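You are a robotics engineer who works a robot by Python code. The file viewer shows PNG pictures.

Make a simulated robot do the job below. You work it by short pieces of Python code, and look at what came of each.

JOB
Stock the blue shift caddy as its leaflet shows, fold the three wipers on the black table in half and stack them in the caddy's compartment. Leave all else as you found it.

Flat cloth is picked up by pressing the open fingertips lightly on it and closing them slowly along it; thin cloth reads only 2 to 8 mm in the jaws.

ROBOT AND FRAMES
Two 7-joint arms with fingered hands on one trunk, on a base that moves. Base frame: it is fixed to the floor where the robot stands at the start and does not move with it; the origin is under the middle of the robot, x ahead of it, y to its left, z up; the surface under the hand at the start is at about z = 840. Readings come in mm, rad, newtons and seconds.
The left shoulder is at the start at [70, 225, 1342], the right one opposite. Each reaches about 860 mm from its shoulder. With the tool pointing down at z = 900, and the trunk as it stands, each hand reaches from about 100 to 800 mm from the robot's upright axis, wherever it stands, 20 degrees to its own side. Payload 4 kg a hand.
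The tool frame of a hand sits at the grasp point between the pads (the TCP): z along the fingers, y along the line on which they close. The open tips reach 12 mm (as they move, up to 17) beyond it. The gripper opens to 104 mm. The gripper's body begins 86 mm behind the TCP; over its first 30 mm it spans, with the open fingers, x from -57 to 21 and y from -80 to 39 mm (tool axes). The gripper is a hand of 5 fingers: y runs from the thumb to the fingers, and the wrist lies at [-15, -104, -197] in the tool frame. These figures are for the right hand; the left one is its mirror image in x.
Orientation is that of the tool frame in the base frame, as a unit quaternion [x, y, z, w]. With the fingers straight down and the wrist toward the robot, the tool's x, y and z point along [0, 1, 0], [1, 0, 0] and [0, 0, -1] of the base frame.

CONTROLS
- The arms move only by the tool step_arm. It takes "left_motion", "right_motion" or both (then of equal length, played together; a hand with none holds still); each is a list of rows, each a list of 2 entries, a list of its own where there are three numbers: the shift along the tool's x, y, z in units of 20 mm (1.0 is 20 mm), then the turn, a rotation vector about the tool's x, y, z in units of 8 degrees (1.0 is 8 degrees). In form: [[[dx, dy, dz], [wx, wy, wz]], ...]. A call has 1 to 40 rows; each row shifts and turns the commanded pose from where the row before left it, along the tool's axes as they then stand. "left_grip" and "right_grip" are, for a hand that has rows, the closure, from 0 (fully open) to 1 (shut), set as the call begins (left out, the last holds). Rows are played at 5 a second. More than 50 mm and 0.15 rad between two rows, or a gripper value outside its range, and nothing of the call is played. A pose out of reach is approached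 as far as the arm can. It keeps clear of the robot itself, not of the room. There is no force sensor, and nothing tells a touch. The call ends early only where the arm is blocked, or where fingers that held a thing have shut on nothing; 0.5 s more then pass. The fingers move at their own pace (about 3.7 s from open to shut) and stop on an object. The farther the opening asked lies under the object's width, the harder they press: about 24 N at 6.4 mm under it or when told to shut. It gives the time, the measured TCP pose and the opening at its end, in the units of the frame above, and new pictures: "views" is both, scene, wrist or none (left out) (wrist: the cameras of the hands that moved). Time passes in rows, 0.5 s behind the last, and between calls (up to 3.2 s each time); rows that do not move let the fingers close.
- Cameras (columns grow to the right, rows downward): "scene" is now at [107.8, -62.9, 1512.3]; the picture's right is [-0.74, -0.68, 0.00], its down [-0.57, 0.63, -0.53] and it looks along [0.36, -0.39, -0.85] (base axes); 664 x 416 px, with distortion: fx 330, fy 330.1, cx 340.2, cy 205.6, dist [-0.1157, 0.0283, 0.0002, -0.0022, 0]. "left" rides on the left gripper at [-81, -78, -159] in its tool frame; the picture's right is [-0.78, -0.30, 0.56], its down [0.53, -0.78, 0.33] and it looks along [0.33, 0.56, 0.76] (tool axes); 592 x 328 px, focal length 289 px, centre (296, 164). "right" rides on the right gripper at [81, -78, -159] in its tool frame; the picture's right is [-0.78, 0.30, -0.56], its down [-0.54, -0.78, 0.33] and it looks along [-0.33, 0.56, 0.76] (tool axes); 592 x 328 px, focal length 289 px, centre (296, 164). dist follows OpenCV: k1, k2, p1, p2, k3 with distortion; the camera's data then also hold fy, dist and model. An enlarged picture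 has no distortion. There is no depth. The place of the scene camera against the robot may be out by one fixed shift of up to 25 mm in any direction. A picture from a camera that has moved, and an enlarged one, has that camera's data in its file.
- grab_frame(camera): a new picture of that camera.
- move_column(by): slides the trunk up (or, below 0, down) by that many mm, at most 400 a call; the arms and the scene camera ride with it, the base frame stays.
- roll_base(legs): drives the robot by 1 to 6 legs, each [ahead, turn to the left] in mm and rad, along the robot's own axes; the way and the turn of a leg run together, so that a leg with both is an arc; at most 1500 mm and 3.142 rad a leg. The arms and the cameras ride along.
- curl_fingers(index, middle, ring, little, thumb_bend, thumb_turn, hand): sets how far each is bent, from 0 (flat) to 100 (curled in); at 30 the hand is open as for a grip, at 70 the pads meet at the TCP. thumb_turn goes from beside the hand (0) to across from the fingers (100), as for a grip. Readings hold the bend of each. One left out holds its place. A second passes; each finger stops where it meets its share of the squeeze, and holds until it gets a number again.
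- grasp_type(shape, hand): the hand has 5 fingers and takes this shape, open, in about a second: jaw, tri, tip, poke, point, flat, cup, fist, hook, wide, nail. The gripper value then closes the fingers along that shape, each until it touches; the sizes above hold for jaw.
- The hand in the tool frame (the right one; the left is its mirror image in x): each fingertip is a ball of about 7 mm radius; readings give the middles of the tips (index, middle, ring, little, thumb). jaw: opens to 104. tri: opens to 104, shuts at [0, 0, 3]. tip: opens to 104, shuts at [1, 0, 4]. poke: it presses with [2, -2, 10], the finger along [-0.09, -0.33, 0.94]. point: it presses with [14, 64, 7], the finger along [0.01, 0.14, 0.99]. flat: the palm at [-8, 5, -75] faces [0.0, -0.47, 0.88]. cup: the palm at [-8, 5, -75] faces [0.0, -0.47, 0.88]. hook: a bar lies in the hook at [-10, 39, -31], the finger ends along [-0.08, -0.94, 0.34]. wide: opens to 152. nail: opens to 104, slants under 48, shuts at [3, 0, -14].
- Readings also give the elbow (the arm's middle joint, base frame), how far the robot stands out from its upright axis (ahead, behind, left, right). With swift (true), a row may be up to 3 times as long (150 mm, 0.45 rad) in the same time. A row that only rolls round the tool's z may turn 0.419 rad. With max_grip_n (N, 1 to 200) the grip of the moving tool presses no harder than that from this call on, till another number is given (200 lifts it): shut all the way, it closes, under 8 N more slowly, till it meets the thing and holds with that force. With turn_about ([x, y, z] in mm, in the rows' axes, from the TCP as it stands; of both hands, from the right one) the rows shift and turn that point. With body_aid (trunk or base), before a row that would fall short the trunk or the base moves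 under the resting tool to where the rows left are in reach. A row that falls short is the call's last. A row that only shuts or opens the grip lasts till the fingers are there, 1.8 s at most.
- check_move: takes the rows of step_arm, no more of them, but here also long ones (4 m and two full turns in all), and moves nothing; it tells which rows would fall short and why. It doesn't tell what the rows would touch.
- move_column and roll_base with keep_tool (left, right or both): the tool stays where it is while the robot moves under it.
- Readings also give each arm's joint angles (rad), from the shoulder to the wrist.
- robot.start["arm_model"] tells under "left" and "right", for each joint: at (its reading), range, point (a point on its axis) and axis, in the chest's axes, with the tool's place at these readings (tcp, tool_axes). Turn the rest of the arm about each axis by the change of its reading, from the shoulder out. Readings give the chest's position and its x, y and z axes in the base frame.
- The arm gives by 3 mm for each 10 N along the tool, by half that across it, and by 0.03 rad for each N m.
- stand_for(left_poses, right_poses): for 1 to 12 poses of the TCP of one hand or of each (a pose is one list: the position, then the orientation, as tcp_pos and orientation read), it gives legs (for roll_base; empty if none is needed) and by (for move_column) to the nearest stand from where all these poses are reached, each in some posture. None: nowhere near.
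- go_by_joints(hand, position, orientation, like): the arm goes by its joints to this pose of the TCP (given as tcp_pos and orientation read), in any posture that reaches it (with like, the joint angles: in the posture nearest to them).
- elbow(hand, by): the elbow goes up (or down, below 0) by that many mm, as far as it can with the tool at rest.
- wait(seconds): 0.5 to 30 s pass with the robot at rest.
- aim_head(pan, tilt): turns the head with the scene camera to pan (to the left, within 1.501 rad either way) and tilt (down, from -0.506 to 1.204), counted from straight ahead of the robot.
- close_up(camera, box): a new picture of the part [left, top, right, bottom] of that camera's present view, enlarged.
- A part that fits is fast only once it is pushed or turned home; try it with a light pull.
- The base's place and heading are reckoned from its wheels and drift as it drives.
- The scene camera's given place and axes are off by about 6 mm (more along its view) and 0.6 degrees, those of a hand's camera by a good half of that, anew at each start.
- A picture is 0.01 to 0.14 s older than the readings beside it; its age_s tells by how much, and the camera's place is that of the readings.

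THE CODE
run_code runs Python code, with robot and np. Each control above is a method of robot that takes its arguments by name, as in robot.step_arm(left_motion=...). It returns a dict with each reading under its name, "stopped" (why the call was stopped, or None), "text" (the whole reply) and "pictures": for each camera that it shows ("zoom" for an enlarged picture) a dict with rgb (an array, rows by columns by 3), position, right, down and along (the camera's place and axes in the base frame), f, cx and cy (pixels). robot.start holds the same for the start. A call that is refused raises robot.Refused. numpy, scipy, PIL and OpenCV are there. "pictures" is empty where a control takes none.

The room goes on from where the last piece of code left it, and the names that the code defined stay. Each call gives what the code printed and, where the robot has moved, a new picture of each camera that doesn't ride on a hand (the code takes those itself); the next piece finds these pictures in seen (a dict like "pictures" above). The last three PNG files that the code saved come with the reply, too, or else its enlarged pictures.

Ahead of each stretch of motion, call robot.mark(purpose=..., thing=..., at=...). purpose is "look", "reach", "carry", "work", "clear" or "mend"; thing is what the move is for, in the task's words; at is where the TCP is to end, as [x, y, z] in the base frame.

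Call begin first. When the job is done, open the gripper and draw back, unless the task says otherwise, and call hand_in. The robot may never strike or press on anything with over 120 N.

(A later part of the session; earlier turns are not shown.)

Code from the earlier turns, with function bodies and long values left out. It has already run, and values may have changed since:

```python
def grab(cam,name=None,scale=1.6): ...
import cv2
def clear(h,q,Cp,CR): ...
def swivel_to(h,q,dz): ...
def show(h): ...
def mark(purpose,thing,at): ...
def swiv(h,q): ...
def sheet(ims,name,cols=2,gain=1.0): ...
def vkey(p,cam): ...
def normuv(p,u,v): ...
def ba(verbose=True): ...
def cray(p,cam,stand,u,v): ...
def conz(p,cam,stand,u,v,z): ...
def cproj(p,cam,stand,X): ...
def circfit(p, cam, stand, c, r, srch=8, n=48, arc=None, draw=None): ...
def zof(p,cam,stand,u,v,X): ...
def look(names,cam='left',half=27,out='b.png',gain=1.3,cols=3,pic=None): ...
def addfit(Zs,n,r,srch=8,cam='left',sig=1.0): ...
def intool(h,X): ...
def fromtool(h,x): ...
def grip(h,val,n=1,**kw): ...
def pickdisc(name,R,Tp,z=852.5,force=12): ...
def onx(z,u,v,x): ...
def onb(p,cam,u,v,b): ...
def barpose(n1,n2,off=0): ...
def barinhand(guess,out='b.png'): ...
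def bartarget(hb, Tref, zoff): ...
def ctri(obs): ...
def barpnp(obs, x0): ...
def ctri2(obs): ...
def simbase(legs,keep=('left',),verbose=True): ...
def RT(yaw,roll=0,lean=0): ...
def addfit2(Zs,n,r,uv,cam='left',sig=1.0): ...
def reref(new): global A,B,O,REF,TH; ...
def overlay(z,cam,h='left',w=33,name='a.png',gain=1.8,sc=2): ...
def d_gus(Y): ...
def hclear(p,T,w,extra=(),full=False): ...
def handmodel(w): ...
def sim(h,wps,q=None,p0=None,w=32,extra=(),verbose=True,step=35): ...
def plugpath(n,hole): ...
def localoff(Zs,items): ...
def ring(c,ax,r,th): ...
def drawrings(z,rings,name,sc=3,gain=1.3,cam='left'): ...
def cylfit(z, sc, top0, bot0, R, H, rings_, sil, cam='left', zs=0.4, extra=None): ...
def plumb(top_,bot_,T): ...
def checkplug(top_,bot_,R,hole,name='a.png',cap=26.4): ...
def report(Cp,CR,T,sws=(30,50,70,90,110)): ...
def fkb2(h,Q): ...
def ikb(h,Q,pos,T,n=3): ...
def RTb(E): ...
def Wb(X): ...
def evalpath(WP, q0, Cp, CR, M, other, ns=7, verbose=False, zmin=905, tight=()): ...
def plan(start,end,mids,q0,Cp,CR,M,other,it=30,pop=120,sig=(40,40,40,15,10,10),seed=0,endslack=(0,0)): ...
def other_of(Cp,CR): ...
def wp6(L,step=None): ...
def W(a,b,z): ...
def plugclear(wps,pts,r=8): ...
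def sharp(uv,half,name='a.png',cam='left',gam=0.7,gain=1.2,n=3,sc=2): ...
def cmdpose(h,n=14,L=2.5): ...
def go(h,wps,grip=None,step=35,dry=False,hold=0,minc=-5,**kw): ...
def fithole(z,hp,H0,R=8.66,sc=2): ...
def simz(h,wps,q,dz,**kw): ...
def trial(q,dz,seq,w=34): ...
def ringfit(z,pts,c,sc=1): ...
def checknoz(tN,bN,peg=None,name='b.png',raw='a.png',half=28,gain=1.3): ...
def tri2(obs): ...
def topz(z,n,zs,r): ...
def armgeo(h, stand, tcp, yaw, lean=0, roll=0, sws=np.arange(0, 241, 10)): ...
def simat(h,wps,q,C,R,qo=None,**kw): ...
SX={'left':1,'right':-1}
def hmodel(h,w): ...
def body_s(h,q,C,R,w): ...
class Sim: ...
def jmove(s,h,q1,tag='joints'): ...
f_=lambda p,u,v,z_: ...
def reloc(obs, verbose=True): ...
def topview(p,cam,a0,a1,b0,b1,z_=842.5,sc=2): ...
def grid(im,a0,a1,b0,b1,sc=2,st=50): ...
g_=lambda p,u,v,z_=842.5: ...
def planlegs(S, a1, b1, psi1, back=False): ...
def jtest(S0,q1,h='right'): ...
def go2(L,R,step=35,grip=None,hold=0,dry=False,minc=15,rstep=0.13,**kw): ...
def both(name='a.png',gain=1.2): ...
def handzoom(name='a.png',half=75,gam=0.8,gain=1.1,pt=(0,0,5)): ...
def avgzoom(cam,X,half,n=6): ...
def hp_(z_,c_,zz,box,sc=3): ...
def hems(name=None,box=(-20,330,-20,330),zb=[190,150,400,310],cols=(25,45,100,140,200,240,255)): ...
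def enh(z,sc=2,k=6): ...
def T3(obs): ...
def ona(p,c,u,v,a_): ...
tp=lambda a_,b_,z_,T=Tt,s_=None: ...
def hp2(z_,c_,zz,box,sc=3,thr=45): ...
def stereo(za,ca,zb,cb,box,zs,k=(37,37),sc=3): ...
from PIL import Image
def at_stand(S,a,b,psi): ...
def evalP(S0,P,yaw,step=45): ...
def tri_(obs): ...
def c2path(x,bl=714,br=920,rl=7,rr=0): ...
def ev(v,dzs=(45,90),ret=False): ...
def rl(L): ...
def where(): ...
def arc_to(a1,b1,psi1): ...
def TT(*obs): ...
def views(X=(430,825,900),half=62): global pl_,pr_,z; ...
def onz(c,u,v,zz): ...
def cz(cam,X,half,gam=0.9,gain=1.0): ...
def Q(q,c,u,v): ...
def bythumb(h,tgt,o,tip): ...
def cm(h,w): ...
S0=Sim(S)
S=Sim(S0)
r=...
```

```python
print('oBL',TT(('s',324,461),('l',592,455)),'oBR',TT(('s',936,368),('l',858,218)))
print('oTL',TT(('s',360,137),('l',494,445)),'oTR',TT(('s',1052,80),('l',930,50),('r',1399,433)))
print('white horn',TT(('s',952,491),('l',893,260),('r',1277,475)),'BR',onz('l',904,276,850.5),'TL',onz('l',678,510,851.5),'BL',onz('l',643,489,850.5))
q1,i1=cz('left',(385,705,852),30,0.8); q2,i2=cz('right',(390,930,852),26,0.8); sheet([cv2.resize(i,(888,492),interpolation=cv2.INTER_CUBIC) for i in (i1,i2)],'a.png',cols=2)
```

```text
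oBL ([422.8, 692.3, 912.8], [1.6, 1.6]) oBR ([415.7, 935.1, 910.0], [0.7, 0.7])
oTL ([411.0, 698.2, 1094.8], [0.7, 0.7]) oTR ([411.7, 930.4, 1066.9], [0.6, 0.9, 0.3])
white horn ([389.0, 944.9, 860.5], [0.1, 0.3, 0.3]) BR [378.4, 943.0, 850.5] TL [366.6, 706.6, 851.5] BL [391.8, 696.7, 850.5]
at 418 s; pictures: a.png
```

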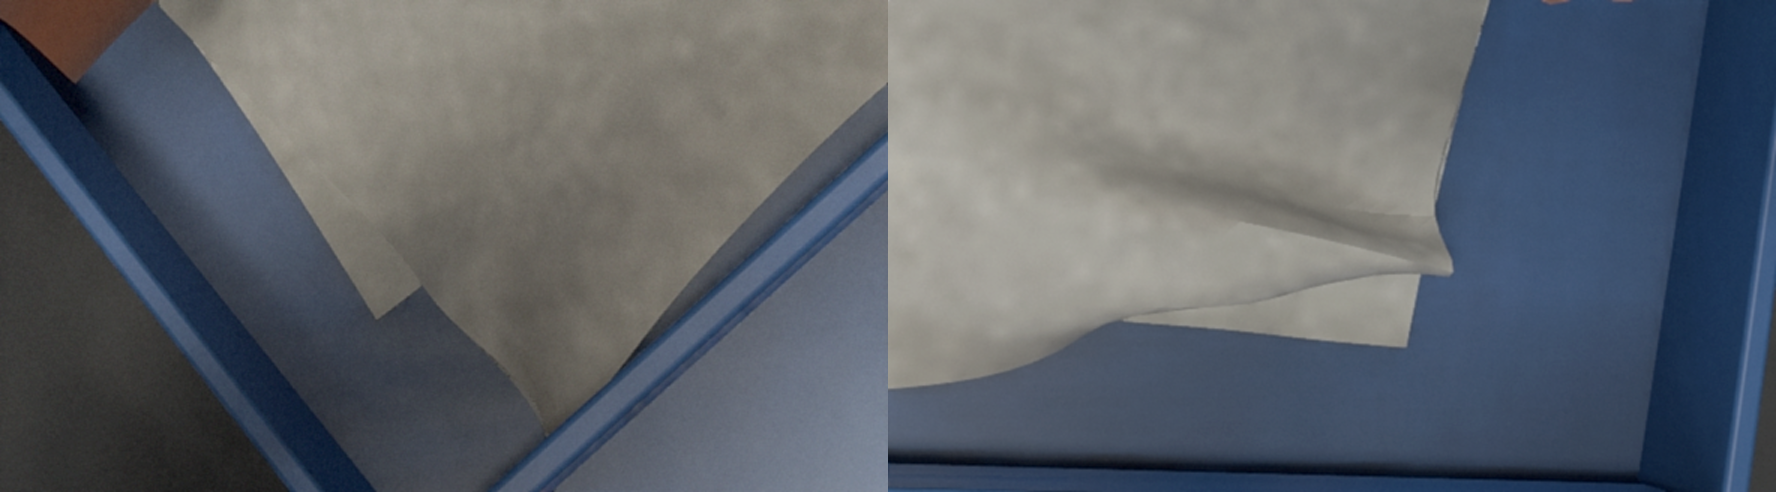

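```python
S0=Sim(); S0.v=False
S0.arms(wp6([[430,400,1100,-12,6,2]]),wp6([[420,598,1100,-12,-1,2]]))
for dz in (0,50):
  for am in (200,225,250):
    for yr in (-12,-22):
        S=Sim(S0); S.v=False
        if dz: S.elbow('right',dz)
        S.arms(wp6([[am+125,313,1040,-8,5,3],[am+30,313,950,-8,4,1],[am-65,313,865,-8,4,0],[am,303,900,-8,2,0],[am,303,852,-8,2,0],[am,303,1010,-8,4,1]]),wp6([[am+125,510,1040,yr,-1,3],[am+30,510,950,yr,-1,1],[am-65,510,865,yr,-1,0],[am,515,900,yr,0,0],[am,515,852,yr,0,0],[am,515,1010,yr,0,1]]))
        print(dz,am,yr,np.min([x[0] for x in S.log],0).round().astype(int).tolist(),np.min([x[1] for x in S.log],0).round().astype(int).tolist(),round(max(x[2] for x in S.log)),[int(x[1][0]) for x in S.log[-6:]],swiv('right',S.q['right']))
```

```text
0 200 -12 [234, 130, 2, 61, 18, 26, 80] [22, 143, 2, 20, 20, 38, 12] 0 [121, 53, 47, 36, 21, 26] 92
0 200 -22 [234, 130, 7, 61, 18, 26, 80] [27, 143, 7, 18, 16, 39, 3] 0 [125, 59, 50, 39, 26, 31] 90
0 225 -12 [231, 129, 2, 81, 23, 26, 84] [10, 141, 2, 44, 20, 38, 18] 0 [126, 48, 36, 26, 9, 14] 93
0 225 -22 [231, 129, 7, 81, 23, 26, 84] [17, 141, 7, 42, 15, 38, 9] 0 [130, 56, 40, 30, 16, 20] 92
0 250 -12 [230, 126, 2, 102, 28, 26, 85] [-2, 138, 2, 69, 19, 38, 24] 0 [132, 47, 26, 17, -1, 4] 95
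0 250 -22 [230, 126, 7, 102, 28, 26, 85] [8, 139, 7, 67, 14, 36, 14] 0 [136, 55, 31, 24, 8, 12] 93
50 200 -12 [234, 117, 2, 61, 18, 26, 80] [27, 131, 2, 20, 6, 33, 26] 0 [124, 67, 56, 46, 26, 32] 109
50 200 -22 [234, 117, 7, 61, 18, 26, 80] [33, 131, 7, 18, 4, 33, 19] 0 [131, 75, 60, 51, 33, 39] 107
50 225 -12 [231, 117, 2, 81, 23, 26, 82] [15, 131, 2, 44, 8, 33, 32] 0 [137, 62, 45, 36, 15, 23] 110
50 225 -22 [231, 117, 7, 81, 23, 26, 82] [25, 131, 7, 42, 4, 33, 24] 0 [144, 71, 51, 44, 24, 30] 109
50 250 -12 [230, 117, 2, 102, 28, 26, 82] [6, 131, 2, 69, 8, 33, 37] 0 [143, 60, 35, 29, 6, 15] 111
50 250 -22 [230, 117, 7, 102, 28, 26, 82] [17, 131, 7, 67, 4, 33, 29] 0 [150, 70, 42, 37, 17, 24] 110
at 418 s; pictures: none, as the robot has not moved
```

```python
LL=wp6([[430,420,1100,-12,6,2],[392,315,1060,-10,5,3]],32)+wp6([[385,313,1031,-10,5,3],[350,313,1025,-10,5,3],[318,313,1003,-10,5,2],[205,313,890,-10,4,0],[180,313,870,-10,4,0]],12)
RR=wp6([[425,618,1100,-14,-1,2],[390,512,1060,-16,-1,3]],32)+wp6([[386,510,1032,-16,-1,3],[351,510,1026,-16,-1,3],[319,510,1004,-16,-1,2],[206,510,891,-16,-1,0],[181,510,871,-16,-1,0]],12)
S=Sim(); S.arms(LL,RR)
S.arms(wp6([[190,313,930,-10,4,0],[300,420,1050,-14,3,2],[431,700,950,-20,2,4],[431,734,863,-20,2,4],[400,600,1000,-20,2,4],[300,350,1000,-10,2,2]]),wp6([[190,510,930,-16,-1,0],[330,640,1130,-16,-1,3],[420,905,1050,-16,0,0],[420,930,1000,-16,0,0],[420,820,1100,-16,0,0],[330,555,1050,-16,0,2]]))
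S.base([[-120,0]]); S.arms(wp6([[237,302,900,-10,1,0],[237,302,852,-10,1,0],[237,302,1030,-10,3,1]]),wp6([[237,513,900,-12,0,0],[237,513,852,-12,0,0],[237,513,1030,-12,0,1]]))
```

```text
arms0 | stand [-169.0, 542.0, 1440.0] -13 err 0
    l [430, 420, 1100] y-12 leaf/wall/oth/body/lim/sv/q6 [210, 104, 12, 235, 63, 34, 56] sw 88 [1.05, 1.05, -1.39, 1.89, 0.68, -0.92, 1.13]
    r [425, 618, 1100] y-14 leaf/wall/oth/body/lim/sv/q6 [192, 51, 12, 238, 49, 28, 55] sw 103 [1.48, 0.09, -1.92, 1.41, 0.8, -1.15, 1.66]
arms1 | stand [-169.0, 542.0, 1440.0] -13 err 0
    l [392, 315, 1060] y-10 leaf/wall/oth/body/lim/sv/q6 [261, 124, 7, 283, 56, 25, 81] sw 101 [0.9, 1.31, -1.43, 1.95, 0.55, -0.68, 1.19]
    r [390, 512, 1060] y-16 leaf/wall/oth/body/lim/sv/q6 [153, 132, 7, 209, 21, 37, 44] sw 99 [1.36, -0.19, -1.94, 1.25, 0.73, -1.26, 1.82]
arms2 | stand [-169.0, 542.0, 1440.0] -13 err 0
    l [385, 313, 1031] y-10 leaf/wall/oth/body/lim/sv/q6 [277, 159, 8, 284, 58, 25, 104] sw 103 [0.83, 1.29, -1.44, 1.91, 0.44, -0.64, 1.27]
    r [386, 510, 1032] y-16 leaf/wall/oth/body/lim/sv/q6 [131, 165, 8, 203, 19, 36, 45] sw 99 [1.31, -0.21, -1.98, 1.2, 0.69, -1.23, 1.84]
arms3 | stand [-169.0, 542.0, 1440.0] -13 err 0
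    l [350, 313, 1025] y-10 leaf/wall/oth/body/lim/sv/q6 [264, 180, 9, 250, 51, 25, 104] sw 105 [0.76, 1.34, -1.44, 2.01, 0.3, -0.66, 1.4]
    r [351, 510, 1026] y-16 leaf/wall/oth/body/lim/sv/q6 [117, 184, 9, 201, 21, 38, 40] sw 98 [1.3, -0.18, -2.0, 1.34, 0.65, -1.3, 1.93]
arms4 | stand [-169.0, 542.0, 1440.0] -13 err 0
    l [318, 313, 1003] y-10 leaf/wall/oth/body/lim/sv/q6 [251, 214, 9, 222, 47, 25, 103] sw 109 [0.67, 1.34, -1.45, 2.04, 0.16, -0.67, 1.51]
    r [319, 510, 1004] y-16 leaf/wall/oth/body/lim/sv/q6 [95, 217, 9, 191, 23, 41, 37] sw 97 [1.26, -0.17, -2.03, 1.4, 0.62, -1.33, 2.0]
arms5 | stand [-169.0, 542.0, 1440.0] -13 err 0
    l [205, 313, 890] y-10 leaf/wall/oth/body/lim/sv/q6 [235, 243, 8, 120, 47, 25, 95] sw 123 [0.32, 1.2, -1.51, 1.94, -0.4, -0.75, 1.92]
    r [206, 510, 891] y-16 leaf/wall/oth/body/lim/sv/q6 [32, 247, 8, 88, 21, 43, 34] sw 90 [1.0, -0.19, -2.23, 1.41, 0.41, -1.36, 2.24]
arms6 | stand [-169.0, 542.0, 1440.0] -13 err 0
    l [180, 313, 870] y-10 leaf/wall/oth/body/lim/sv/q6 [236, 354, 8, 98, 59, 29, 92] sw 128 [0.26, 1.16, -1.52, 1.91, -0.51, -0.78, 2.0]
    r [181, 510, 871] y-16 leaf/wall/oth/body/lim/sv/q6 [34, 283, 8, 64, 20, 46, 32] sw 88 [0.94, -0.2, -2.27, 1.39, 0.37, -1.38, 2.28]
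arms0 | stand [-169.0, 542.0, 1440.0] -13 err 0
    l [190, 313, 930] y-10 leaf/wall/oth/body/lim/sv/q6 [238, 356, 7, 100, 41, 29, 89] sw 125 [0.32, 1.29, -1.51, 2.1, -0.38, -0.81, 1.89]
    r [190, 510, 930] y-16 leaf/wall/oth/body/lim/sv/q6 [41, 283, 7, 66, 21, 47, 22] sw 89 [1.06, -0.17, -2.19, 1.57, 0.44, -1.48, 2.26]
arms1 | stand [-169.0, 542.0, 1440.0] -13 err 0
    l [300, 420, 1050] y-14 leaf/wall/oth/body/lim/sv/q6 [172, 247, 10, 109, 28, 29, 63] sw 89 [0.74, 1.13, -1.39, 2.23, 0.26, -1.07, 1.39]
    r [330, 640, 1130] y-16 leaf/wall/oth/body/lim/sv/q6 [34, 151, 10, 83, 26, 45, 21] sw 104 [1.57, 0.24, -1.95, 1.87, 0.74, -1.37, 1.91]
arms2 | stand [-169.0, 542.0, 1440.0] -13 err 0
    l [431, 700, 950] y-20 leaf/wall/oth/body/lim/sv/q6 [84, 116, 75, 186, 33, 33, 58] sw 68 [0.9, 0.14, -1.44, 1.08, 0.28, -0.87, 1.2]
    r [420, 905, 1050] y-16 leaf/wall/oth/body/lim/sv/q6 [136, 50, 75, 226, 45, 25, 37] sw 115 [1.51, 0.61, -2.11, 1.39, 0.85, -0.68, 1.37]
arms3 | stand [-169.0, 542.0, 1440.0] -13 err 0
    l [431, 734, 863] y-20 leaf/wall/oth/body/lim/sv/q6 [45, 116, 88, 150, 18, 9, 88] sw 65 [0.83, -0.22, -1.47, 0.35, 0.24, -0.48, 1.2]
    r [420, 930, 1000] y-16 leaf/wall/oth/body/lim/sv/q6 [117, 51, 88, 289, 44, 21, 104] sw 118 [1.41, 0.59, -2.13, 1.24, 0.82, -0.57, 1.36]
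arms4 | stand [-169.0, 542.0, 1440.0] -13 err 0
    l [400, 600, 1000] y-20 leaf/wall/oth/body/lim/sv/q6 [64, 119, 104, 157, 33, 20, 67] sw 73 [0.89, 0.51, -1.43, 1.61, 0.3, -1.03, 1.24]
    r [420, 820, 1100] y-16 leaf/wall/oth/body/lim/sv/q6 [124, 56, 104, 279, 45, 23, 80] sw 112 [1.59, 0.52, -2.06, 1.54, 0.87, -0.9, 1.48]
arms5 | stand [-169.0, 542.0, 1440.0] -13 err 0
    l [300, 350, 1000] y-10 leaf/wall/oth/body/lim/sv/q6 [95, 153, 45, 194, 40, 32, 65] sw 101 [0.62, 1.24, -1.42, 2.12, 0.11, -0.88, 1.51]
    r [330, 555, 1050] y-16 leaf/wall/oth/body/lim/sv/q6 [110, 80, 45, 212, 36, 33, 35] sw 101 [1.39, -0.04, -2.01, 1.57, 0.69, -1.35, 1.97]
leg | stand [-286.0, 516.0, 1440.0] -13 err 0
    l [183, 323, 1000] y-10 leaf/wall/oth/body/lim/sv/q6 [206, 271, 45, 194, 40, 32, 82] sw 101 [0.62, 1.24, -1.42, 2.12, 0.11, -0.88, 1.51]
    r [213, 528, 1050] y-16 leaf/wall/oth/body/lim/sv/q6 [61, 245, 45, 212, 36, 44, 35] sw 101 [1.39, -0.04, -2.01, 1.57, 0.69, -1.35, 1.97]
arms0 | stand [-286.0, 516.0, 1440.0] -13 err 0
    l [237, 302, 900] y-10 leaf/wall/oth/body/lim/sv/q6 [233, 310, 9, 202, 45, 28, 85] sw 103 [0.61, 1.04, -1.45, 1.66, 0.11, -0.64, 1.47]
    r [237, 513, 900] y-12 leaf/wall/oth/body/lim/sv/q6 [52, 275, 9, 177, 20, 31, 39] sw 100 [1.09, -0.21, -2.15, 1.0, 0.57, -0.99, 1.87]
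arms1 | stand [-286.0, 516.0, 1440.0] -13 err 0
    l [237, 302, 852] y-10 leaf/wall/oth/body/lim/sv/q6 [235, 310, 9, 254, 91, 27, 109] sw 102 [0.54, 0.94, -1.43, 1.49, 0.01, -0.56, 1.53]
    r [237, 513, 852] y-12 leaf/wall/oth/body/lim/sv/q6 [43, 310, 9, 150, 12, 23, 75] sw 99 [0.95, -0.28, -2.19, 0.75, 0.54, -0.86, 1.84]
arms2 | stand [-286.0, 516.0, 1440.0] -13 err 0
    l [237, 302, 1030] y-10 leaf/wall/oth/body/lim/sv/q6 [236, 310, 9, 254, 50, 27, 93] sw 101 [0.79, 1.28, -1.43, 2.02, 0.39, -0.77, 1.31]
    r [237, 513, 1030] y-12 leaf/wall/oth/body/lim/sv/q6 [46, 287, 9, 163, 16, 27, 48] sw 102 [1.36, -0.1, -2.02, 1.41, 0.7, -1.22, 1.87]
at 418 s; pictures: none, as the robot has not moved
```

```python
mark('mend','orange wiper',W(285,313,970))
LL=wp6([[430,420,1095,-12,6,2],[392,315,1055,-10,5,3]],32)+wp6([[383,313,1031,-10,5,3],[348,313,1025,-10,5,3],[316,313,1003,-10,5,2],[280,313,967,-10,5,1]],12)
RR=wp6([[428,618,1095,-16,-1,2],[392,512,1055,-20,-1,3]],32)+wp6([[386,510,1032,-20,-1,3],[351,510,1026,-20,-1,3],[319,510,1004,-20,-1,2],[283,510,968,-20,-1,0]],12)
r=go2(LL,RR,hold=1); print(r.get('stopped')); show('right')
views((310,410,880),75)
```

```text
30 rows; predicted {'left': ([210, 104, 11, 188, 47, 25, 56], 113, [0.56, 1.32, -1.48, 2.04, -0.03, -0.68, 1.66]), 'right': ([68, 51, 11, 162, 17, 28, 33], 95, [1.18, -0.19, -2.08, 1.4, 0.6, -1.37, 2.11])} err 0
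left [278.5, 311.8, 966.8] w 0.0 sw 113 [0.54, 1.32, -1.46, 2.04, -0.04, -0.68, 1.67] meas-cmd [-1.0, 1.7, -0.2] [[-6.9, 4.4, 5.0], [12.0, 0.1, 5.0], [28.2, -0.5, -0.4], [42.5, 2.4, -11.8], [-0.2, -7.0, 4.2]]
right [282.1, 509.6, 967.8] w 0.0 sw 59 [0.8, -0.08, -1.63, 1.4, 0.17, -1.53, 1.72] meas-cmd [-0.7, 0.7, -0.2] [[5.4, 2.3, 4.5], [-11.7, 0.7, 4.4], [-27.9, -0.3, -0.5], [-42.6, 1.8, -12.4], [-0.7, -10.9, 3.5]]
None
right abz [282.1 509.6 967.8] yaw -19.6 tilt 0.8 w 0.0 q [0.8, -0.08, -1.63, 1.4, 0.17, -1.53, 1.72] ((31, 'fore'), (262, 'fing'), array([  88.,  785., 1211.])) chest z 1438.8
at 425 s; pictures: scene, c.png, b.png
```

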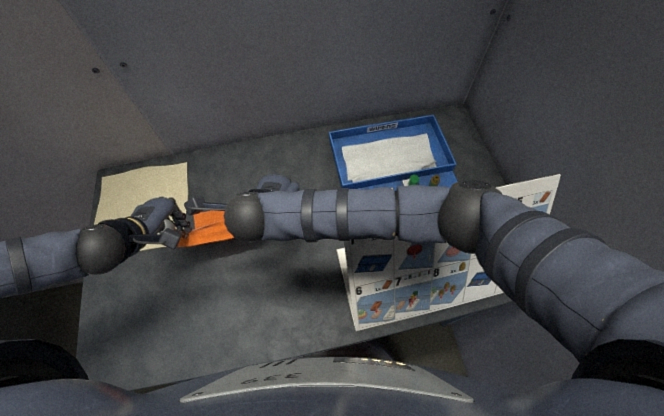

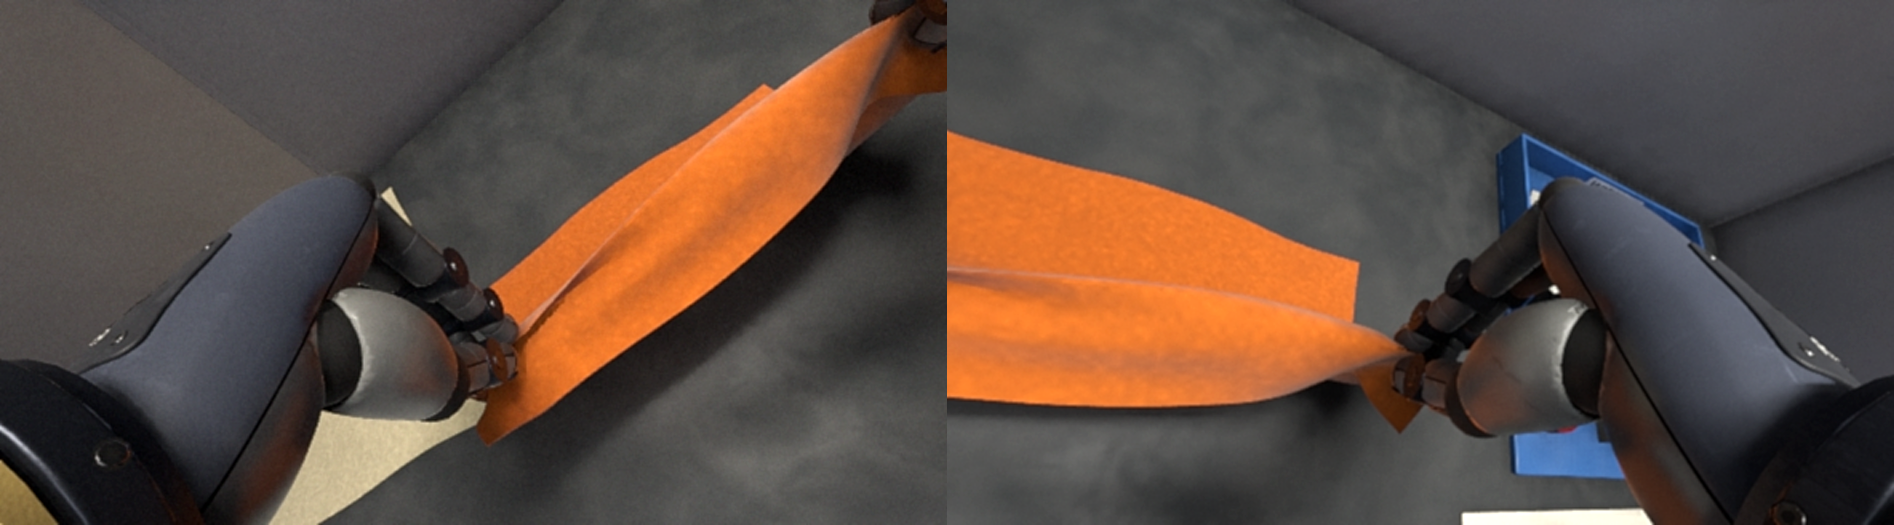

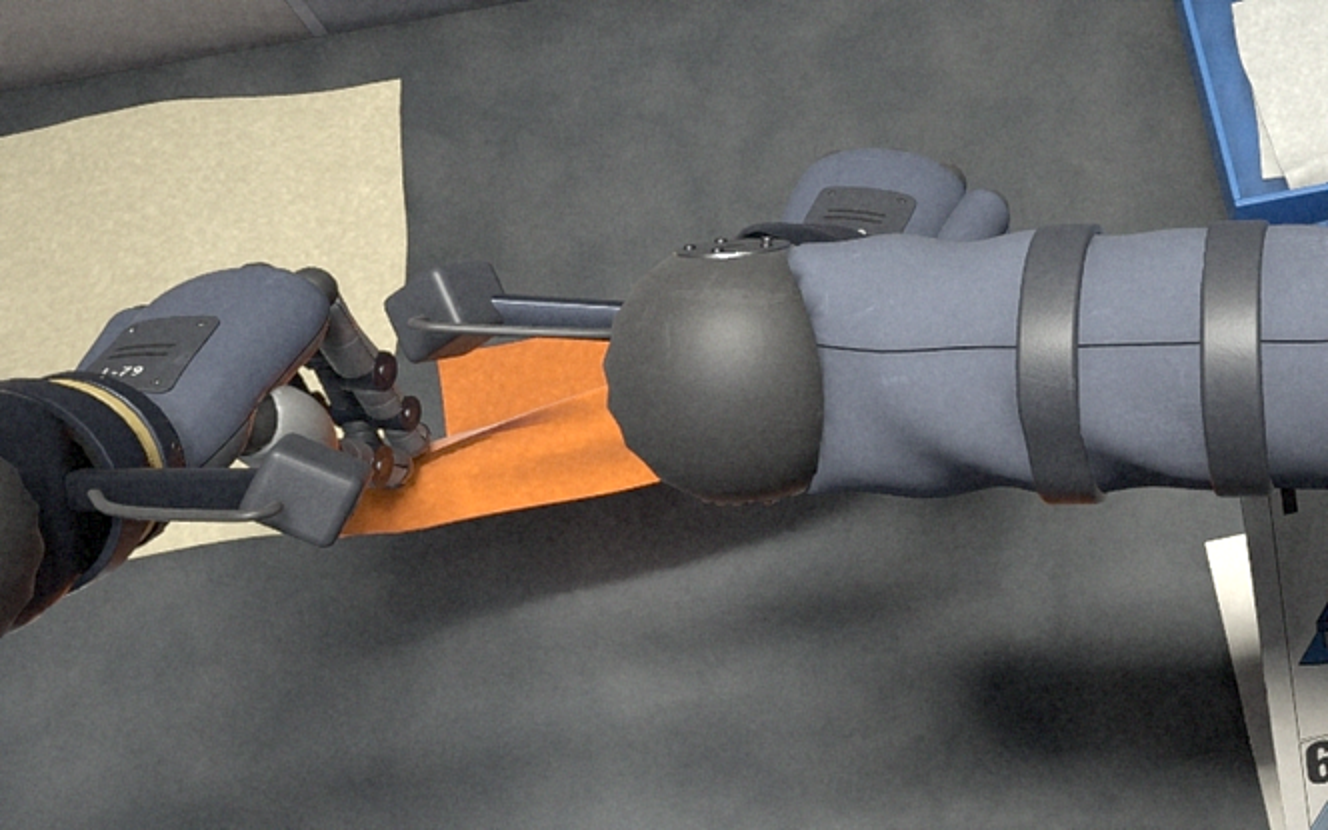

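```python
import inspect
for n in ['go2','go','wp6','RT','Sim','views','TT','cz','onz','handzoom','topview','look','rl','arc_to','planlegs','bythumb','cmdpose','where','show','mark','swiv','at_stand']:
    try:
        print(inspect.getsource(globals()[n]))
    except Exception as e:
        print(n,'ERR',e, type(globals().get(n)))
where()
```

```text
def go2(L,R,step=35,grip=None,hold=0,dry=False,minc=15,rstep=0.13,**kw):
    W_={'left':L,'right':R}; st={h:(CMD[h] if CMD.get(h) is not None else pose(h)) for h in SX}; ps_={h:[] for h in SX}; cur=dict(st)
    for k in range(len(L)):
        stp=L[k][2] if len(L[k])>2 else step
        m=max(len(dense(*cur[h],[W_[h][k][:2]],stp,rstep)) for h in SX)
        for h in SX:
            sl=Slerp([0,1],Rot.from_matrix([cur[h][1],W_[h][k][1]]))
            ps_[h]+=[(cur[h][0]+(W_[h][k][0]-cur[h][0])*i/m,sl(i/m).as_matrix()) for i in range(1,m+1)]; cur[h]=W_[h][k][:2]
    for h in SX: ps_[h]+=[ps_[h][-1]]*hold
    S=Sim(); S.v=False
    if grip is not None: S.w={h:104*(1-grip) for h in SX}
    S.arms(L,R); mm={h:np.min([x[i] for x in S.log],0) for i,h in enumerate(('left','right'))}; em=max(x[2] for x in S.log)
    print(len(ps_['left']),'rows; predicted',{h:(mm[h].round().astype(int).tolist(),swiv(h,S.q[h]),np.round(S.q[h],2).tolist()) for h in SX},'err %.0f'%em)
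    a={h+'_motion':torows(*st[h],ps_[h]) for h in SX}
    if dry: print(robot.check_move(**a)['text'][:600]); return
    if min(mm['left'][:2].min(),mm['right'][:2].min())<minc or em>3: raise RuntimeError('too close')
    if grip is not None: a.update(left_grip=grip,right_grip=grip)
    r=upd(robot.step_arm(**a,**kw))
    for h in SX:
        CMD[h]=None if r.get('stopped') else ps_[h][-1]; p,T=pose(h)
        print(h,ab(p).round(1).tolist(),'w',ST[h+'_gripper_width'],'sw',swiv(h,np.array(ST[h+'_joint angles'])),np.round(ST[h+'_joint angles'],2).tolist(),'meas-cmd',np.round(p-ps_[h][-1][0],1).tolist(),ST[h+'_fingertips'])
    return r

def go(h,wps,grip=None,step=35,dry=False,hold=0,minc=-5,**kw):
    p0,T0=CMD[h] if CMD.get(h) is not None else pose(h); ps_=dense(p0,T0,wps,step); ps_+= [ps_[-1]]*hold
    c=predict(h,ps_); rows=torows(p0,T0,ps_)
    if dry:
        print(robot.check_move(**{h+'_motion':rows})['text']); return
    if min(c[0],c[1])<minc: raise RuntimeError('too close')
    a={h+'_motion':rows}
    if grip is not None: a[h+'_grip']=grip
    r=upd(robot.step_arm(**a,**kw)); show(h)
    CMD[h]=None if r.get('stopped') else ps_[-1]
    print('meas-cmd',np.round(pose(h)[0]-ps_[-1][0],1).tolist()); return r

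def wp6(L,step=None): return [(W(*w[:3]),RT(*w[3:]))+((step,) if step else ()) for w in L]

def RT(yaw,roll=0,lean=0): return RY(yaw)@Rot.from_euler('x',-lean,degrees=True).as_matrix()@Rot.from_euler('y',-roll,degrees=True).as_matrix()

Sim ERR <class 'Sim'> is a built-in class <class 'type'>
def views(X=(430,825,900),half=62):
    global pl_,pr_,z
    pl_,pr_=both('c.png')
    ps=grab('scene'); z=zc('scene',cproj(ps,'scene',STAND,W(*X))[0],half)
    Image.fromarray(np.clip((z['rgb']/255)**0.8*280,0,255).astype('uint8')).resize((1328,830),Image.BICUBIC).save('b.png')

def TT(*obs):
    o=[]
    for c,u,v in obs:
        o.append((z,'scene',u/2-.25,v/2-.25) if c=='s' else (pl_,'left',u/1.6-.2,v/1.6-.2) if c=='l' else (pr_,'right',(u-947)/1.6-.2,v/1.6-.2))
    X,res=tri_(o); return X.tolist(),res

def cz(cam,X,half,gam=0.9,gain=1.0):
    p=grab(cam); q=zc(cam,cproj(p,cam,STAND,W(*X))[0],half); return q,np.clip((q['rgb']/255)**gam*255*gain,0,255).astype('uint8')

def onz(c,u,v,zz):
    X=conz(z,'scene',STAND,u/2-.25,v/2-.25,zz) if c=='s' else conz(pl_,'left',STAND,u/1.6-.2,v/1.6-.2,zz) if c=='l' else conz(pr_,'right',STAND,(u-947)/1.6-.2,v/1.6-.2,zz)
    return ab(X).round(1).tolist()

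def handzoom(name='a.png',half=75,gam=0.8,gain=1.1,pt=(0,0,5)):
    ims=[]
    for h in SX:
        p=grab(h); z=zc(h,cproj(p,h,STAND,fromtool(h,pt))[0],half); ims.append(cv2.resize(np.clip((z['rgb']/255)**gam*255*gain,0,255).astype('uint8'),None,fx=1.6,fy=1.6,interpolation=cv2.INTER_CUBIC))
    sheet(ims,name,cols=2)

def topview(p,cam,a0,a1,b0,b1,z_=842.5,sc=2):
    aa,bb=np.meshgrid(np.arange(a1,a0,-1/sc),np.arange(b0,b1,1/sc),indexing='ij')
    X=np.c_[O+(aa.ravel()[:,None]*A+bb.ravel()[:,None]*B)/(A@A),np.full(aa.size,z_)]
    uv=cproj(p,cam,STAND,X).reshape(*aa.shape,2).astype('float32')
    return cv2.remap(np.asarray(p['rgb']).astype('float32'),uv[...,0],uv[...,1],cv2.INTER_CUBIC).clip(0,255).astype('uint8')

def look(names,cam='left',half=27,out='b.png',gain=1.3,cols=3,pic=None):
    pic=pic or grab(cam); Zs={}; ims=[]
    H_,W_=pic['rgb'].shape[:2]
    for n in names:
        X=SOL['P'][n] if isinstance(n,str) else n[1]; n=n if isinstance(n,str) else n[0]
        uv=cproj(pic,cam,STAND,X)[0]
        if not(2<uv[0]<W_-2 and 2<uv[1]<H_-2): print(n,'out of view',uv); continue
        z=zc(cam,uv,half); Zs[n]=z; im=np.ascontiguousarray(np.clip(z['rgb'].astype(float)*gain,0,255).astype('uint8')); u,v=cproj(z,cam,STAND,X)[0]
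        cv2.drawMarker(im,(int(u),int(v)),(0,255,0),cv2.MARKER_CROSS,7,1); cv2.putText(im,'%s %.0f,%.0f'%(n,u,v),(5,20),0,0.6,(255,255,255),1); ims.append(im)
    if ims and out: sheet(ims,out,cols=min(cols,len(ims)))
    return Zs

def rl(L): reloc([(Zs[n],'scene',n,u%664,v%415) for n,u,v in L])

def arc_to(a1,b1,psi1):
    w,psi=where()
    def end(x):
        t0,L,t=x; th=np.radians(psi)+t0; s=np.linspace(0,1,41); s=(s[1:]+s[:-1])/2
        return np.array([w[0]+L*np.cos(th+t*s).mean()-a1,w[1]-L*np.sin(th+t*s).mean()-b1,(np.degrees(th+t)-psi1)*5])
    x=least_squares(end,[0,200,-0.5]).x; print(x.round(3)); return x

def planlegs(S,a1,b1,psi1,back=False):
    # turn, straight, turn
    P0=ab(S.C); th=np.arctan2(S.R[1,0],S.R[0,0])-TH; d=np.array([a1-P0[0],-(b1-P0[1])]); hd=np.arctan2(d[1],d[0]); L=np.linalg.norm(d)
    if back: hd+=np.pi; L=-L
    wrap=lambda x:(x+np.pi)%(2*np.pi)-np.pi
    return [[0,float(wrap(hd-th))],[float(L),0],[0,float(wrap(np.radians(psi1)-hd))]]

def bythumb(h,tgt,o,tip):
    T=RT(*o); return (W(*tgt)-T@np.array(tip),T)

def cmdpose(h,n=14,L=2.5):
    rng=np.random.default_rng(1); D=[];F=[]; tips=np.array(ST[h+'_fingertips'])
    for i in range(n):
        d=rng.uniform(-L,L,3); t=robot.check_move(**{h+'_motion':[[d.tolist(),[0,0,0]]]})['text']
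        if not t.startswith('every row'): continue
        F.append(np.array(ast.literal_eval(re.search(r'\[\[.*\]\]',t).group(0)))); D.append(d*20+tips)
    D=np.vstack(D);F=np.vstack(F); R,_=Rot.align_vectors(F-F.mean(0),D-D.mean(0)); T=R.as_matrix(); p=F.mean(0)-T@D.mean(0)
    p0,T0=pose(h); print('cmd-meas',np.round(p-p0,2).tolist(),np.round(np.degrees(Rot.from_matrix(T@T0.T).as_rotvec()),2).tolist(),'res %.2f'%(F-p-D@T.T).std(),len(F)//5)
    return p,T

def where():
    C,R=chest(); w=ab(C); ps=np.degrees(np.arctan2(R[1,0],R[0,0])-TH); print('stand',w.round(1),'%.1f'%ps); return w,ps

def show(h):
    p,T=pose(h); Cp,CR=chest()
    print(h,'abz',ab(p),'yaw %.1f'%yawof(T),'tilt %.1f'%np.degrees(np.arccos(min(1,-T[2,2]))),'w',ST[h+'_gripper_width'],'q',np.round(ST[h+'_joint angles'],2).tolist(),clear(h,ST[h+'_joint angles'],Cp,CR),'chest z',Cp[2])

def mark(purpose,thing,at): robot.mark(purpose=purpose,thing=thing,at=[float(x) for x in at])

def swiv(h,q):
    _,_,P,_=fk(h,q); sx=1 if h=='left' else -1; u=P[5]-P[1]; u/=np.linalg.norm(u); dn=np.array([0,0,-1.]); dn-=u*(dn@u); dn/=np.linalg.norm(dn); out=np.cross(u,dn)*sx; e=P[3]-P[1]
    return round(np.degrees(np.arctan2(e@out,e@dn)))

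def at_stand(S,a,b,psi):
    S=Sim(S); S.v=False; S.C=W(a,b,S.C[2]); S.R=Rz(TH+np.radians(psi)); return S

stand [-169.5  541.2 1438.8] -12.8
at 425 s; pictures: none, as the robot has not moved
```

```python
views((300,410,880),half=130)
ps=grab('scene'); Image.fromarray(ps['rgb']).resize((1328,832),Image.BICUBIC).save('a.png')
for h in SX: show(h)
```

```text
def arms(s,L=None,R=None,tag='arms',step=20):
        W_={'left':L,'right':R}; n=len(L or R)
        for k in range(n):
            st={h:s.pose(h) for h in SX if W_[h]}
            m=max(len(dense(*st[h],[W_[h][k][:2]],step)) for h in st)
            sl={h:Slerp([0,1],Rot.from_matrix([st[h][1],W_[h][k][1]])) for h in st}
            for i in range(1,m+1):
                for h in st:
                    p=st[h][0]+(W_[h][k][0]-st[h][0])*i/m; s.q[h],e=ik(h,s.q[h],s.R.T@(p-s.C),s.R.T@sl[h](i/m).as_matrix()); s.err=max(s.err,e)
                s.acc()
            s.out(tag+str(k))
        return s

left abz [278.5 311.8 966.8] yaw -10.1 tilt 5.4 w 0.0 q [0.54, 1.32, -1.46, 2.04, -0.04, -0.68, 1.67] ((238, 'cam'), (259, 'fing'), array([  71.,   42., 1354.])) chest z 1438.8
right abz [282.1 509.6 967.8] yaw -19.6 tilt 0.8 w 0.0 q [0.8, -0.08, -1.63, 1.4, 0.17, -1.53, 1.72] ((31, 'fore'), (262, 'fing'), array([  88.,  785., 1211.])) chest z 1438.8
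at 425 s; pictures: c.png, b.png, a.png
```

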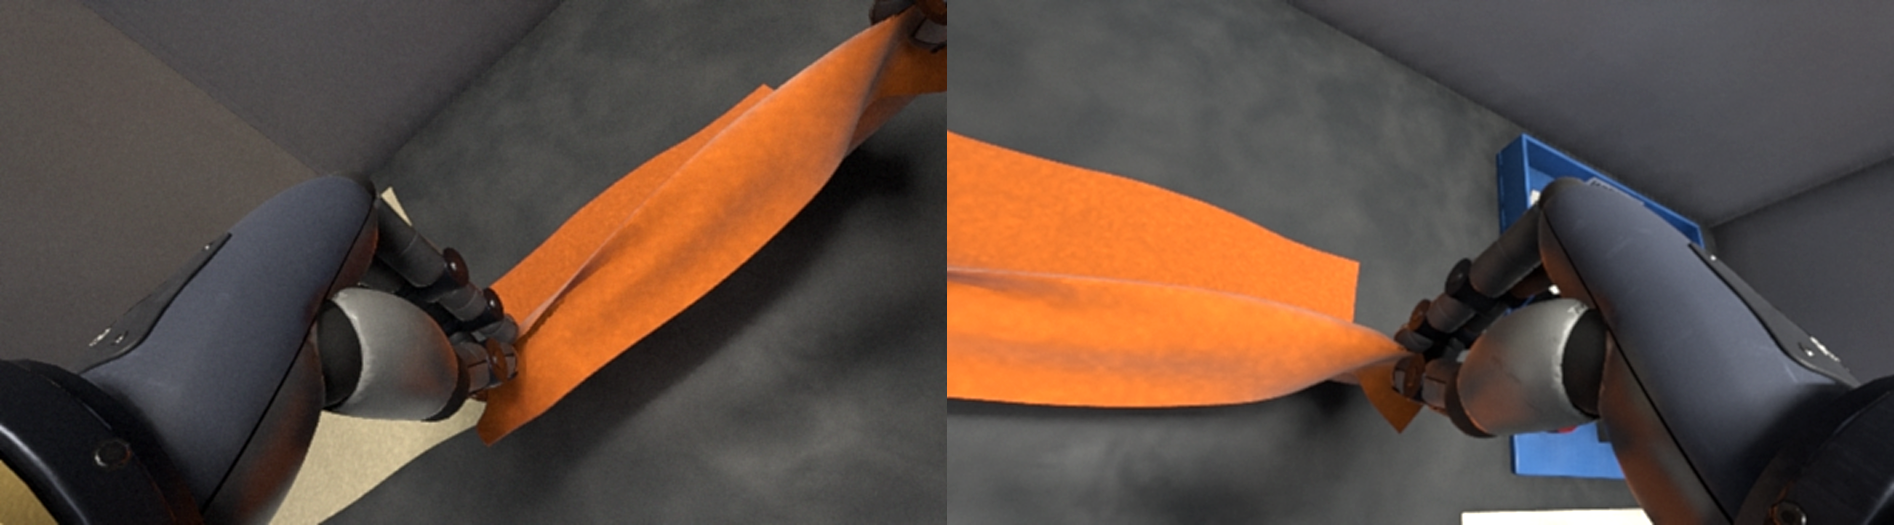

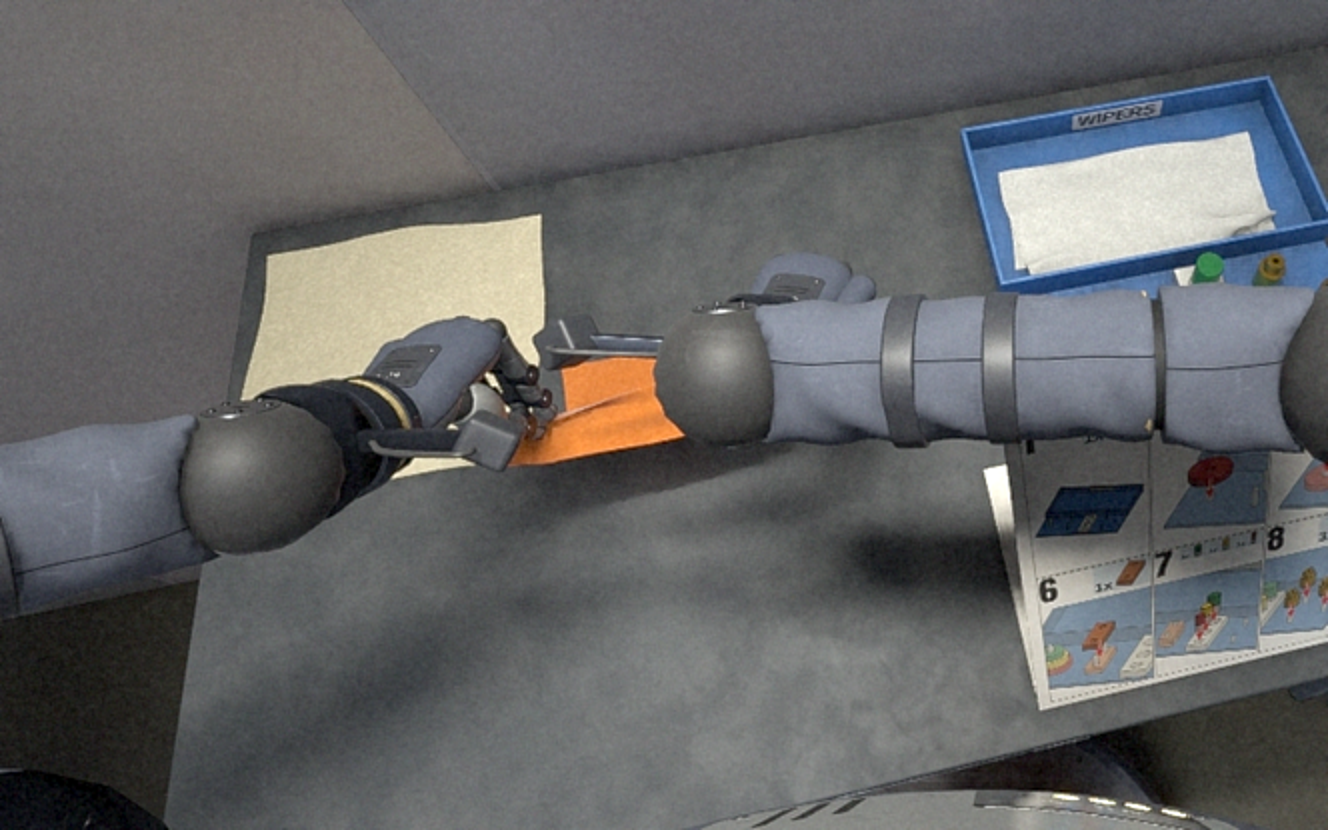

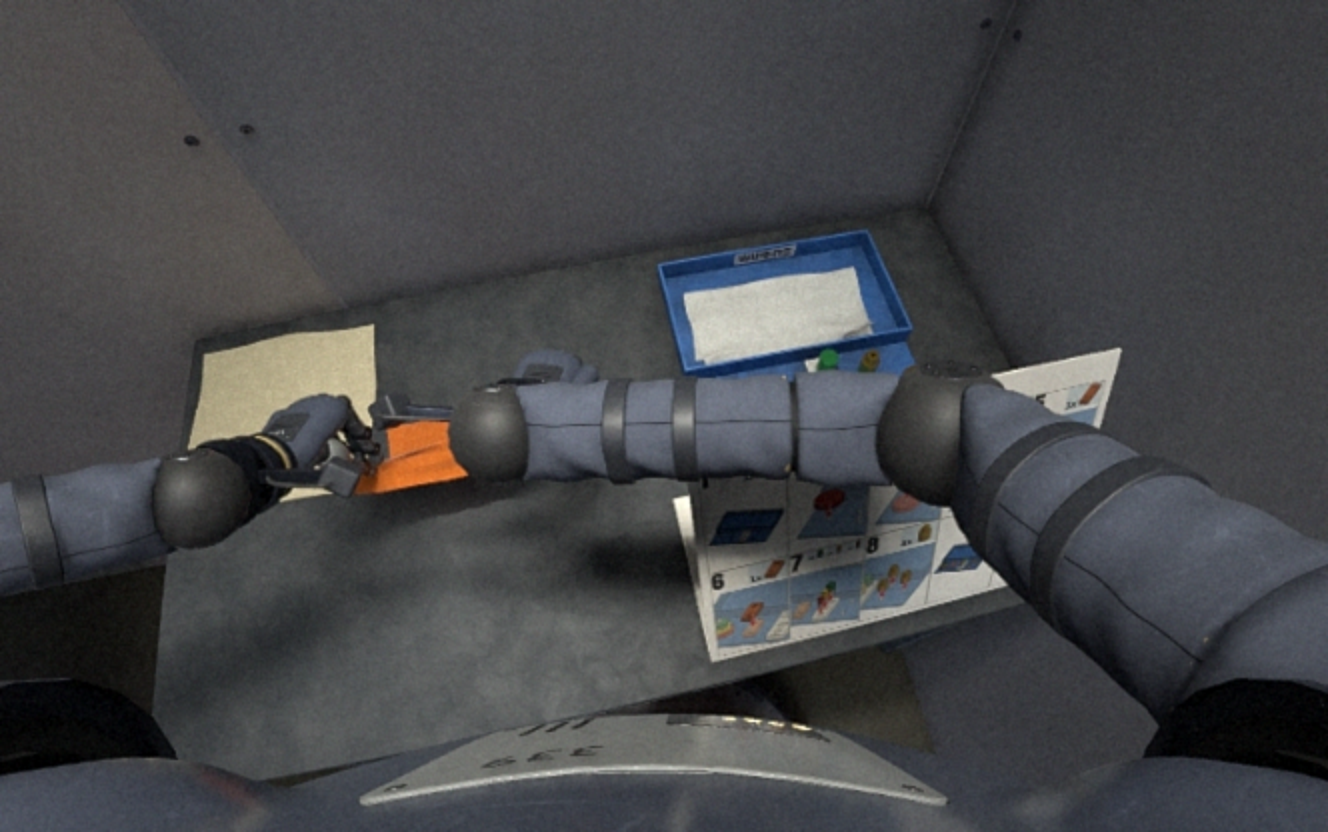

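```python
for dz in (100,150,200):
    for turn in (0,0.3):
        S=Sim(); S.v=False
        if turn: S.base([[0,turn]],keep=('left','right'))
        S.elbow('right',dz); print('dz',dz,'turn',turn,'sw',swiv('right',S.q['right']),np.round(S.q['right'],2))
        S.v=True
        S.arms(wp6([[180,312,868,-10,4,0]]),wp6([[180,510,868,-15,0,0]]))
print(TT(('r',1357,263),('l',766,85)) if 0 else '')
print('far right corner',onz('r',1357,263,843),'far left',onz('l',766,85,843))
```

```text
dz 100 turn 0 sw 94 [ 1.2 -0.2 -2.1  1.4  0.6 -1.4  2.1]
arms0 | stand [-169.0, 541.0, 1439.0] -13 err 0
    l [180, 312, 868] y-10 leaf/wall/oth/body/lim/sv/q6 [238, 280, 6, 98, 48, 26, 93] sw 128 [0.25, 1.16, -1.51, 1.9, -0.51, -0.77, 2.0]
    r [180, 510, 868] y-15 leaf/wall/oth/body/lim/sv/q6 [33, 282, 6, 64, 19, 44, 32] sw 89 [0.95, -0.21, -2.28, 1.39, 0.39, -1.37, 2.27]
dz 100 turn 0.3 sw 93 [ 1.2  0.1 -2.   1.6  0.6 -1.5  2.3]
arms0 | stand [-169.0, 541.0, 1439.0] 4 err 0
    l [180, 312, 868] y-10 leaf/wall/oth/body/lim/sv/q6 [238, 280, 6, 122, 63, 30, 100] sw 95 [0.45, 0.94, -1.51, 1.81, -0.18, -0.67, 1.49]
    r [180, 510, 868] y-15 leaf/wall/oth/body/lim/sv/q6 [12, 282, 6, 82, 37, 50, 18] sw 86 [0.93, 0.05, -2.2, 1.56, 0.34, -1.51, 2.42]
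dz 150 turn 0 sw 112 [ 1.4 -0.3 -2.3  1.4  0.8 -1.2  2.3]
arms0 | stand [-169.0, 541.0, 1439.0] -13 err 0
    l [180, 312, 868] y-10 leaf/wall/oth/body/lim/sv/q6 [238, 280, 6, 98, 48, 26, 93] sw 128 [0.25, 1.16, -1.51, 1.9, -0.51, -0.77, 2.0]
    r [180, 510, 868] y-15 leaf/wall/oth/body/lim/sv/q6 [44, 282, 6, 64, 5, 40, 42] sw 107 [1.08, -0.35, -2.49, 1.39, 0.57, -1.28, 2.46]
dz 150 turn 0.3 sw 110 [ 1.4  0.  -2.2  1.6  0.7 -1.4  2.4]
arms0 | stand [-169.0, 541.0, 1439.0] 4 err 0
    l [180, 312, 868] y-10 leaf/wall/oth/body/lim/sv/q6 [238, 280, 6, 122, 63, 30, 100] sw 95 [0.45, 0.94, -1.51, 1.81, -0.18, -0.67, 1.49]
    r [180, 510, 868] y-15 leaf/wall/oth/body/lim/sv/q6 [26, 282, 6, 82, 16, 46, 28] sw 102 [1.07, -0.08, -2.41, 1.56, 0.52, -1.42, 2.61]
dz 200 turn 0 sw 126 [ 1.5 -0.4 -2.4  1.4  0.9 -1.1  2.4]
arms0 | stand [-169.0, 541.0, 1439.0] -13 err 0
    l [180, 312, 868] y-10 leaf/wall/oth/body/lim/sv/q6 [238, 280, 6, 98, 48, 26, 93] sw 128 [0.25, 1.16, -1.51, 1.9, -0.51, -0.77, 2.0]
    r [180, 510, 868] y-15 leaf/wall/oth/body/lim/sv/q6 [50, 282, 6, 64, 0, 37, 46] sw 113 [1.12, -0.4, -2.56, 1.39, 0.63, -1.24, 2.51]
dz 200 turn 0.3 sw 126 [ 1.5 -0.1 -2.4  1.6  0.9 -1.2  2.6]
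arms0 | stand [-169.0, 541.0, 1439.0] 4 err 0
    l [180, 312, 868] y-10 leaf/wall/oth/body/lim/sv/q6 [238, 280, 6, 122, 63, 30, 100] sw 95 [0.45, 0.94, -1.51, 1.81, -0.18, -0.67, 1.49]
    r [180, 510, 868] y-15 leaf/wall/oth/body/lim/sv/q6 [45, 282, 6, 82, 0, 42, 37] sw 116 [1.18, -0.21, -2.57, 1.56, 0.66, -1.33, 2.76]

far right corner [373.5, 533.2, 843.0] far left [373.2, 534.6, 843.0]
at 425 s; pictures: none, as the robot has not moved
```

```python
def set_sw(S,h,sw):
    for i in range(40):
        d=sw-swiv(h,S.q[h])
        if abs(d)<=1: break
        q=swivel_to(h,S.q[h],np.clip(d*2.0,-15,15))
        if np.allclose(q,S.q[h]): break
        S.q[h]=q
    return S
for (a_,z_) in [(278,967),(240,930),(200,890),(180,870),(230,950),(190,920),(160,870),(250,850),(250,970)]:
    row=[]
    for sw in (45,60,75,90,105):
        S=Sim(); S.v=False; S.elbow('right',100); S.arms(None,wp6([[a_,510,z_,-15,0,0]])); set_sw(S,'right',sw)
        c=clear('right',S.q['right'],S.C,S.R); row.append((swiv('right',S.q['right']),c[0][0],np.round(S.q['right'][[1,2,5]],2).tolist()))
    print(a_,z_,row)
```

```text
278 967 [(46, 26, [-0.05, -1.47, -1.52]), (61, 32, [-0.05, -1.67, -1.5]), (76, 43, [-0.08, -1.85, -1.45]), (91, 56, [-0.14, -2.03, -1.38]), (104, 69, [-0.22, -2.19, -1.29])]
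240 930 [(45, 29, [-0.03, -1.55, -1.49]), (61, 23, [-0.04, -1.76, -1.49]), (76, 27, [-0.09, -1.95, -1.45]), (91, 36, [-0.17, -2.13, -1.38]), (104, 46, [-0.25, -2.28, -1.3])]
200 890 [(45, 41, [-0.01, -1.65, -1.46]), (60, 33, [-0.04, -1.86, -1.46]), (76, 28, [-0.11, -2.06, -1.43]), (91, 30, [-0.2, -2.24, -1.37]), (105, 38, [-0.3, -2.4, -1.3])]
180 870 [(45, 46, [-0.01, -1.71, -1.44]), (61, 38, [-0.05, -1.93, -1.45]), (75, 34, [-0.12, -2.11, -1.43]), (89, 34, [-0.21, -2.28, -1.38]), (104, 39, [-0.32, -2.45, -1.3])]
230 950 [(45, 40, [-0.01, -1.56, -1.57]), (61, 36, [-0.03, -1.76, -1.56]), (76, 41, [-0.08, -1.94, -1.51]), (91, 51, [-0.16, -2.12, -1.43]), (104, 62, [-0.24, -2.26, -1.35])]
190 920 [(45, 54, [0.01, -1.66, -1.56]), (61, 45, [-0.02, -1.86, -1.56]), (76, 42, [-0.09, -2.05, -1.52]), (91, 47, [-0.18, -2.22, -1.46]), (104, 57, [-0.28, -2.36, -1.37])]
160 870 [(46, 57, [0.0, -1.78, -1.48]), (60, 49, [-0.04, -1.96, -1.49]), (76, 44, [-0.13, -2.16, -1.46]), (89, 43, [-0.22, -2.32, -1.41]), (104, 48, [-0.34, -2.48, -1.33])]
250 850 [(46, 5, [-0.1, -1.6, -1.24]), (61, -1, [-0.12, -1.81, -1.25]), (75, -3, [-0.16, -2.0, -1.23]), (91, -2, [-0.23, -2.21, -1.18]), (105, 5, [-0.32, -2.4, -1.12])]
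250 970 [(45, 37, [-0.03, -1.5, -1.58]), (61, 39, [-0.03, -1.7, -1.56]), (75, 48, [-0.07, -1.88, -1.52]), (90, 60, [-0.14, -2.06, -1.44]), (105, 74, [-0.23, -2.22, -1.34])]
at 425 s; pictures: none, as the robot has not moved
```

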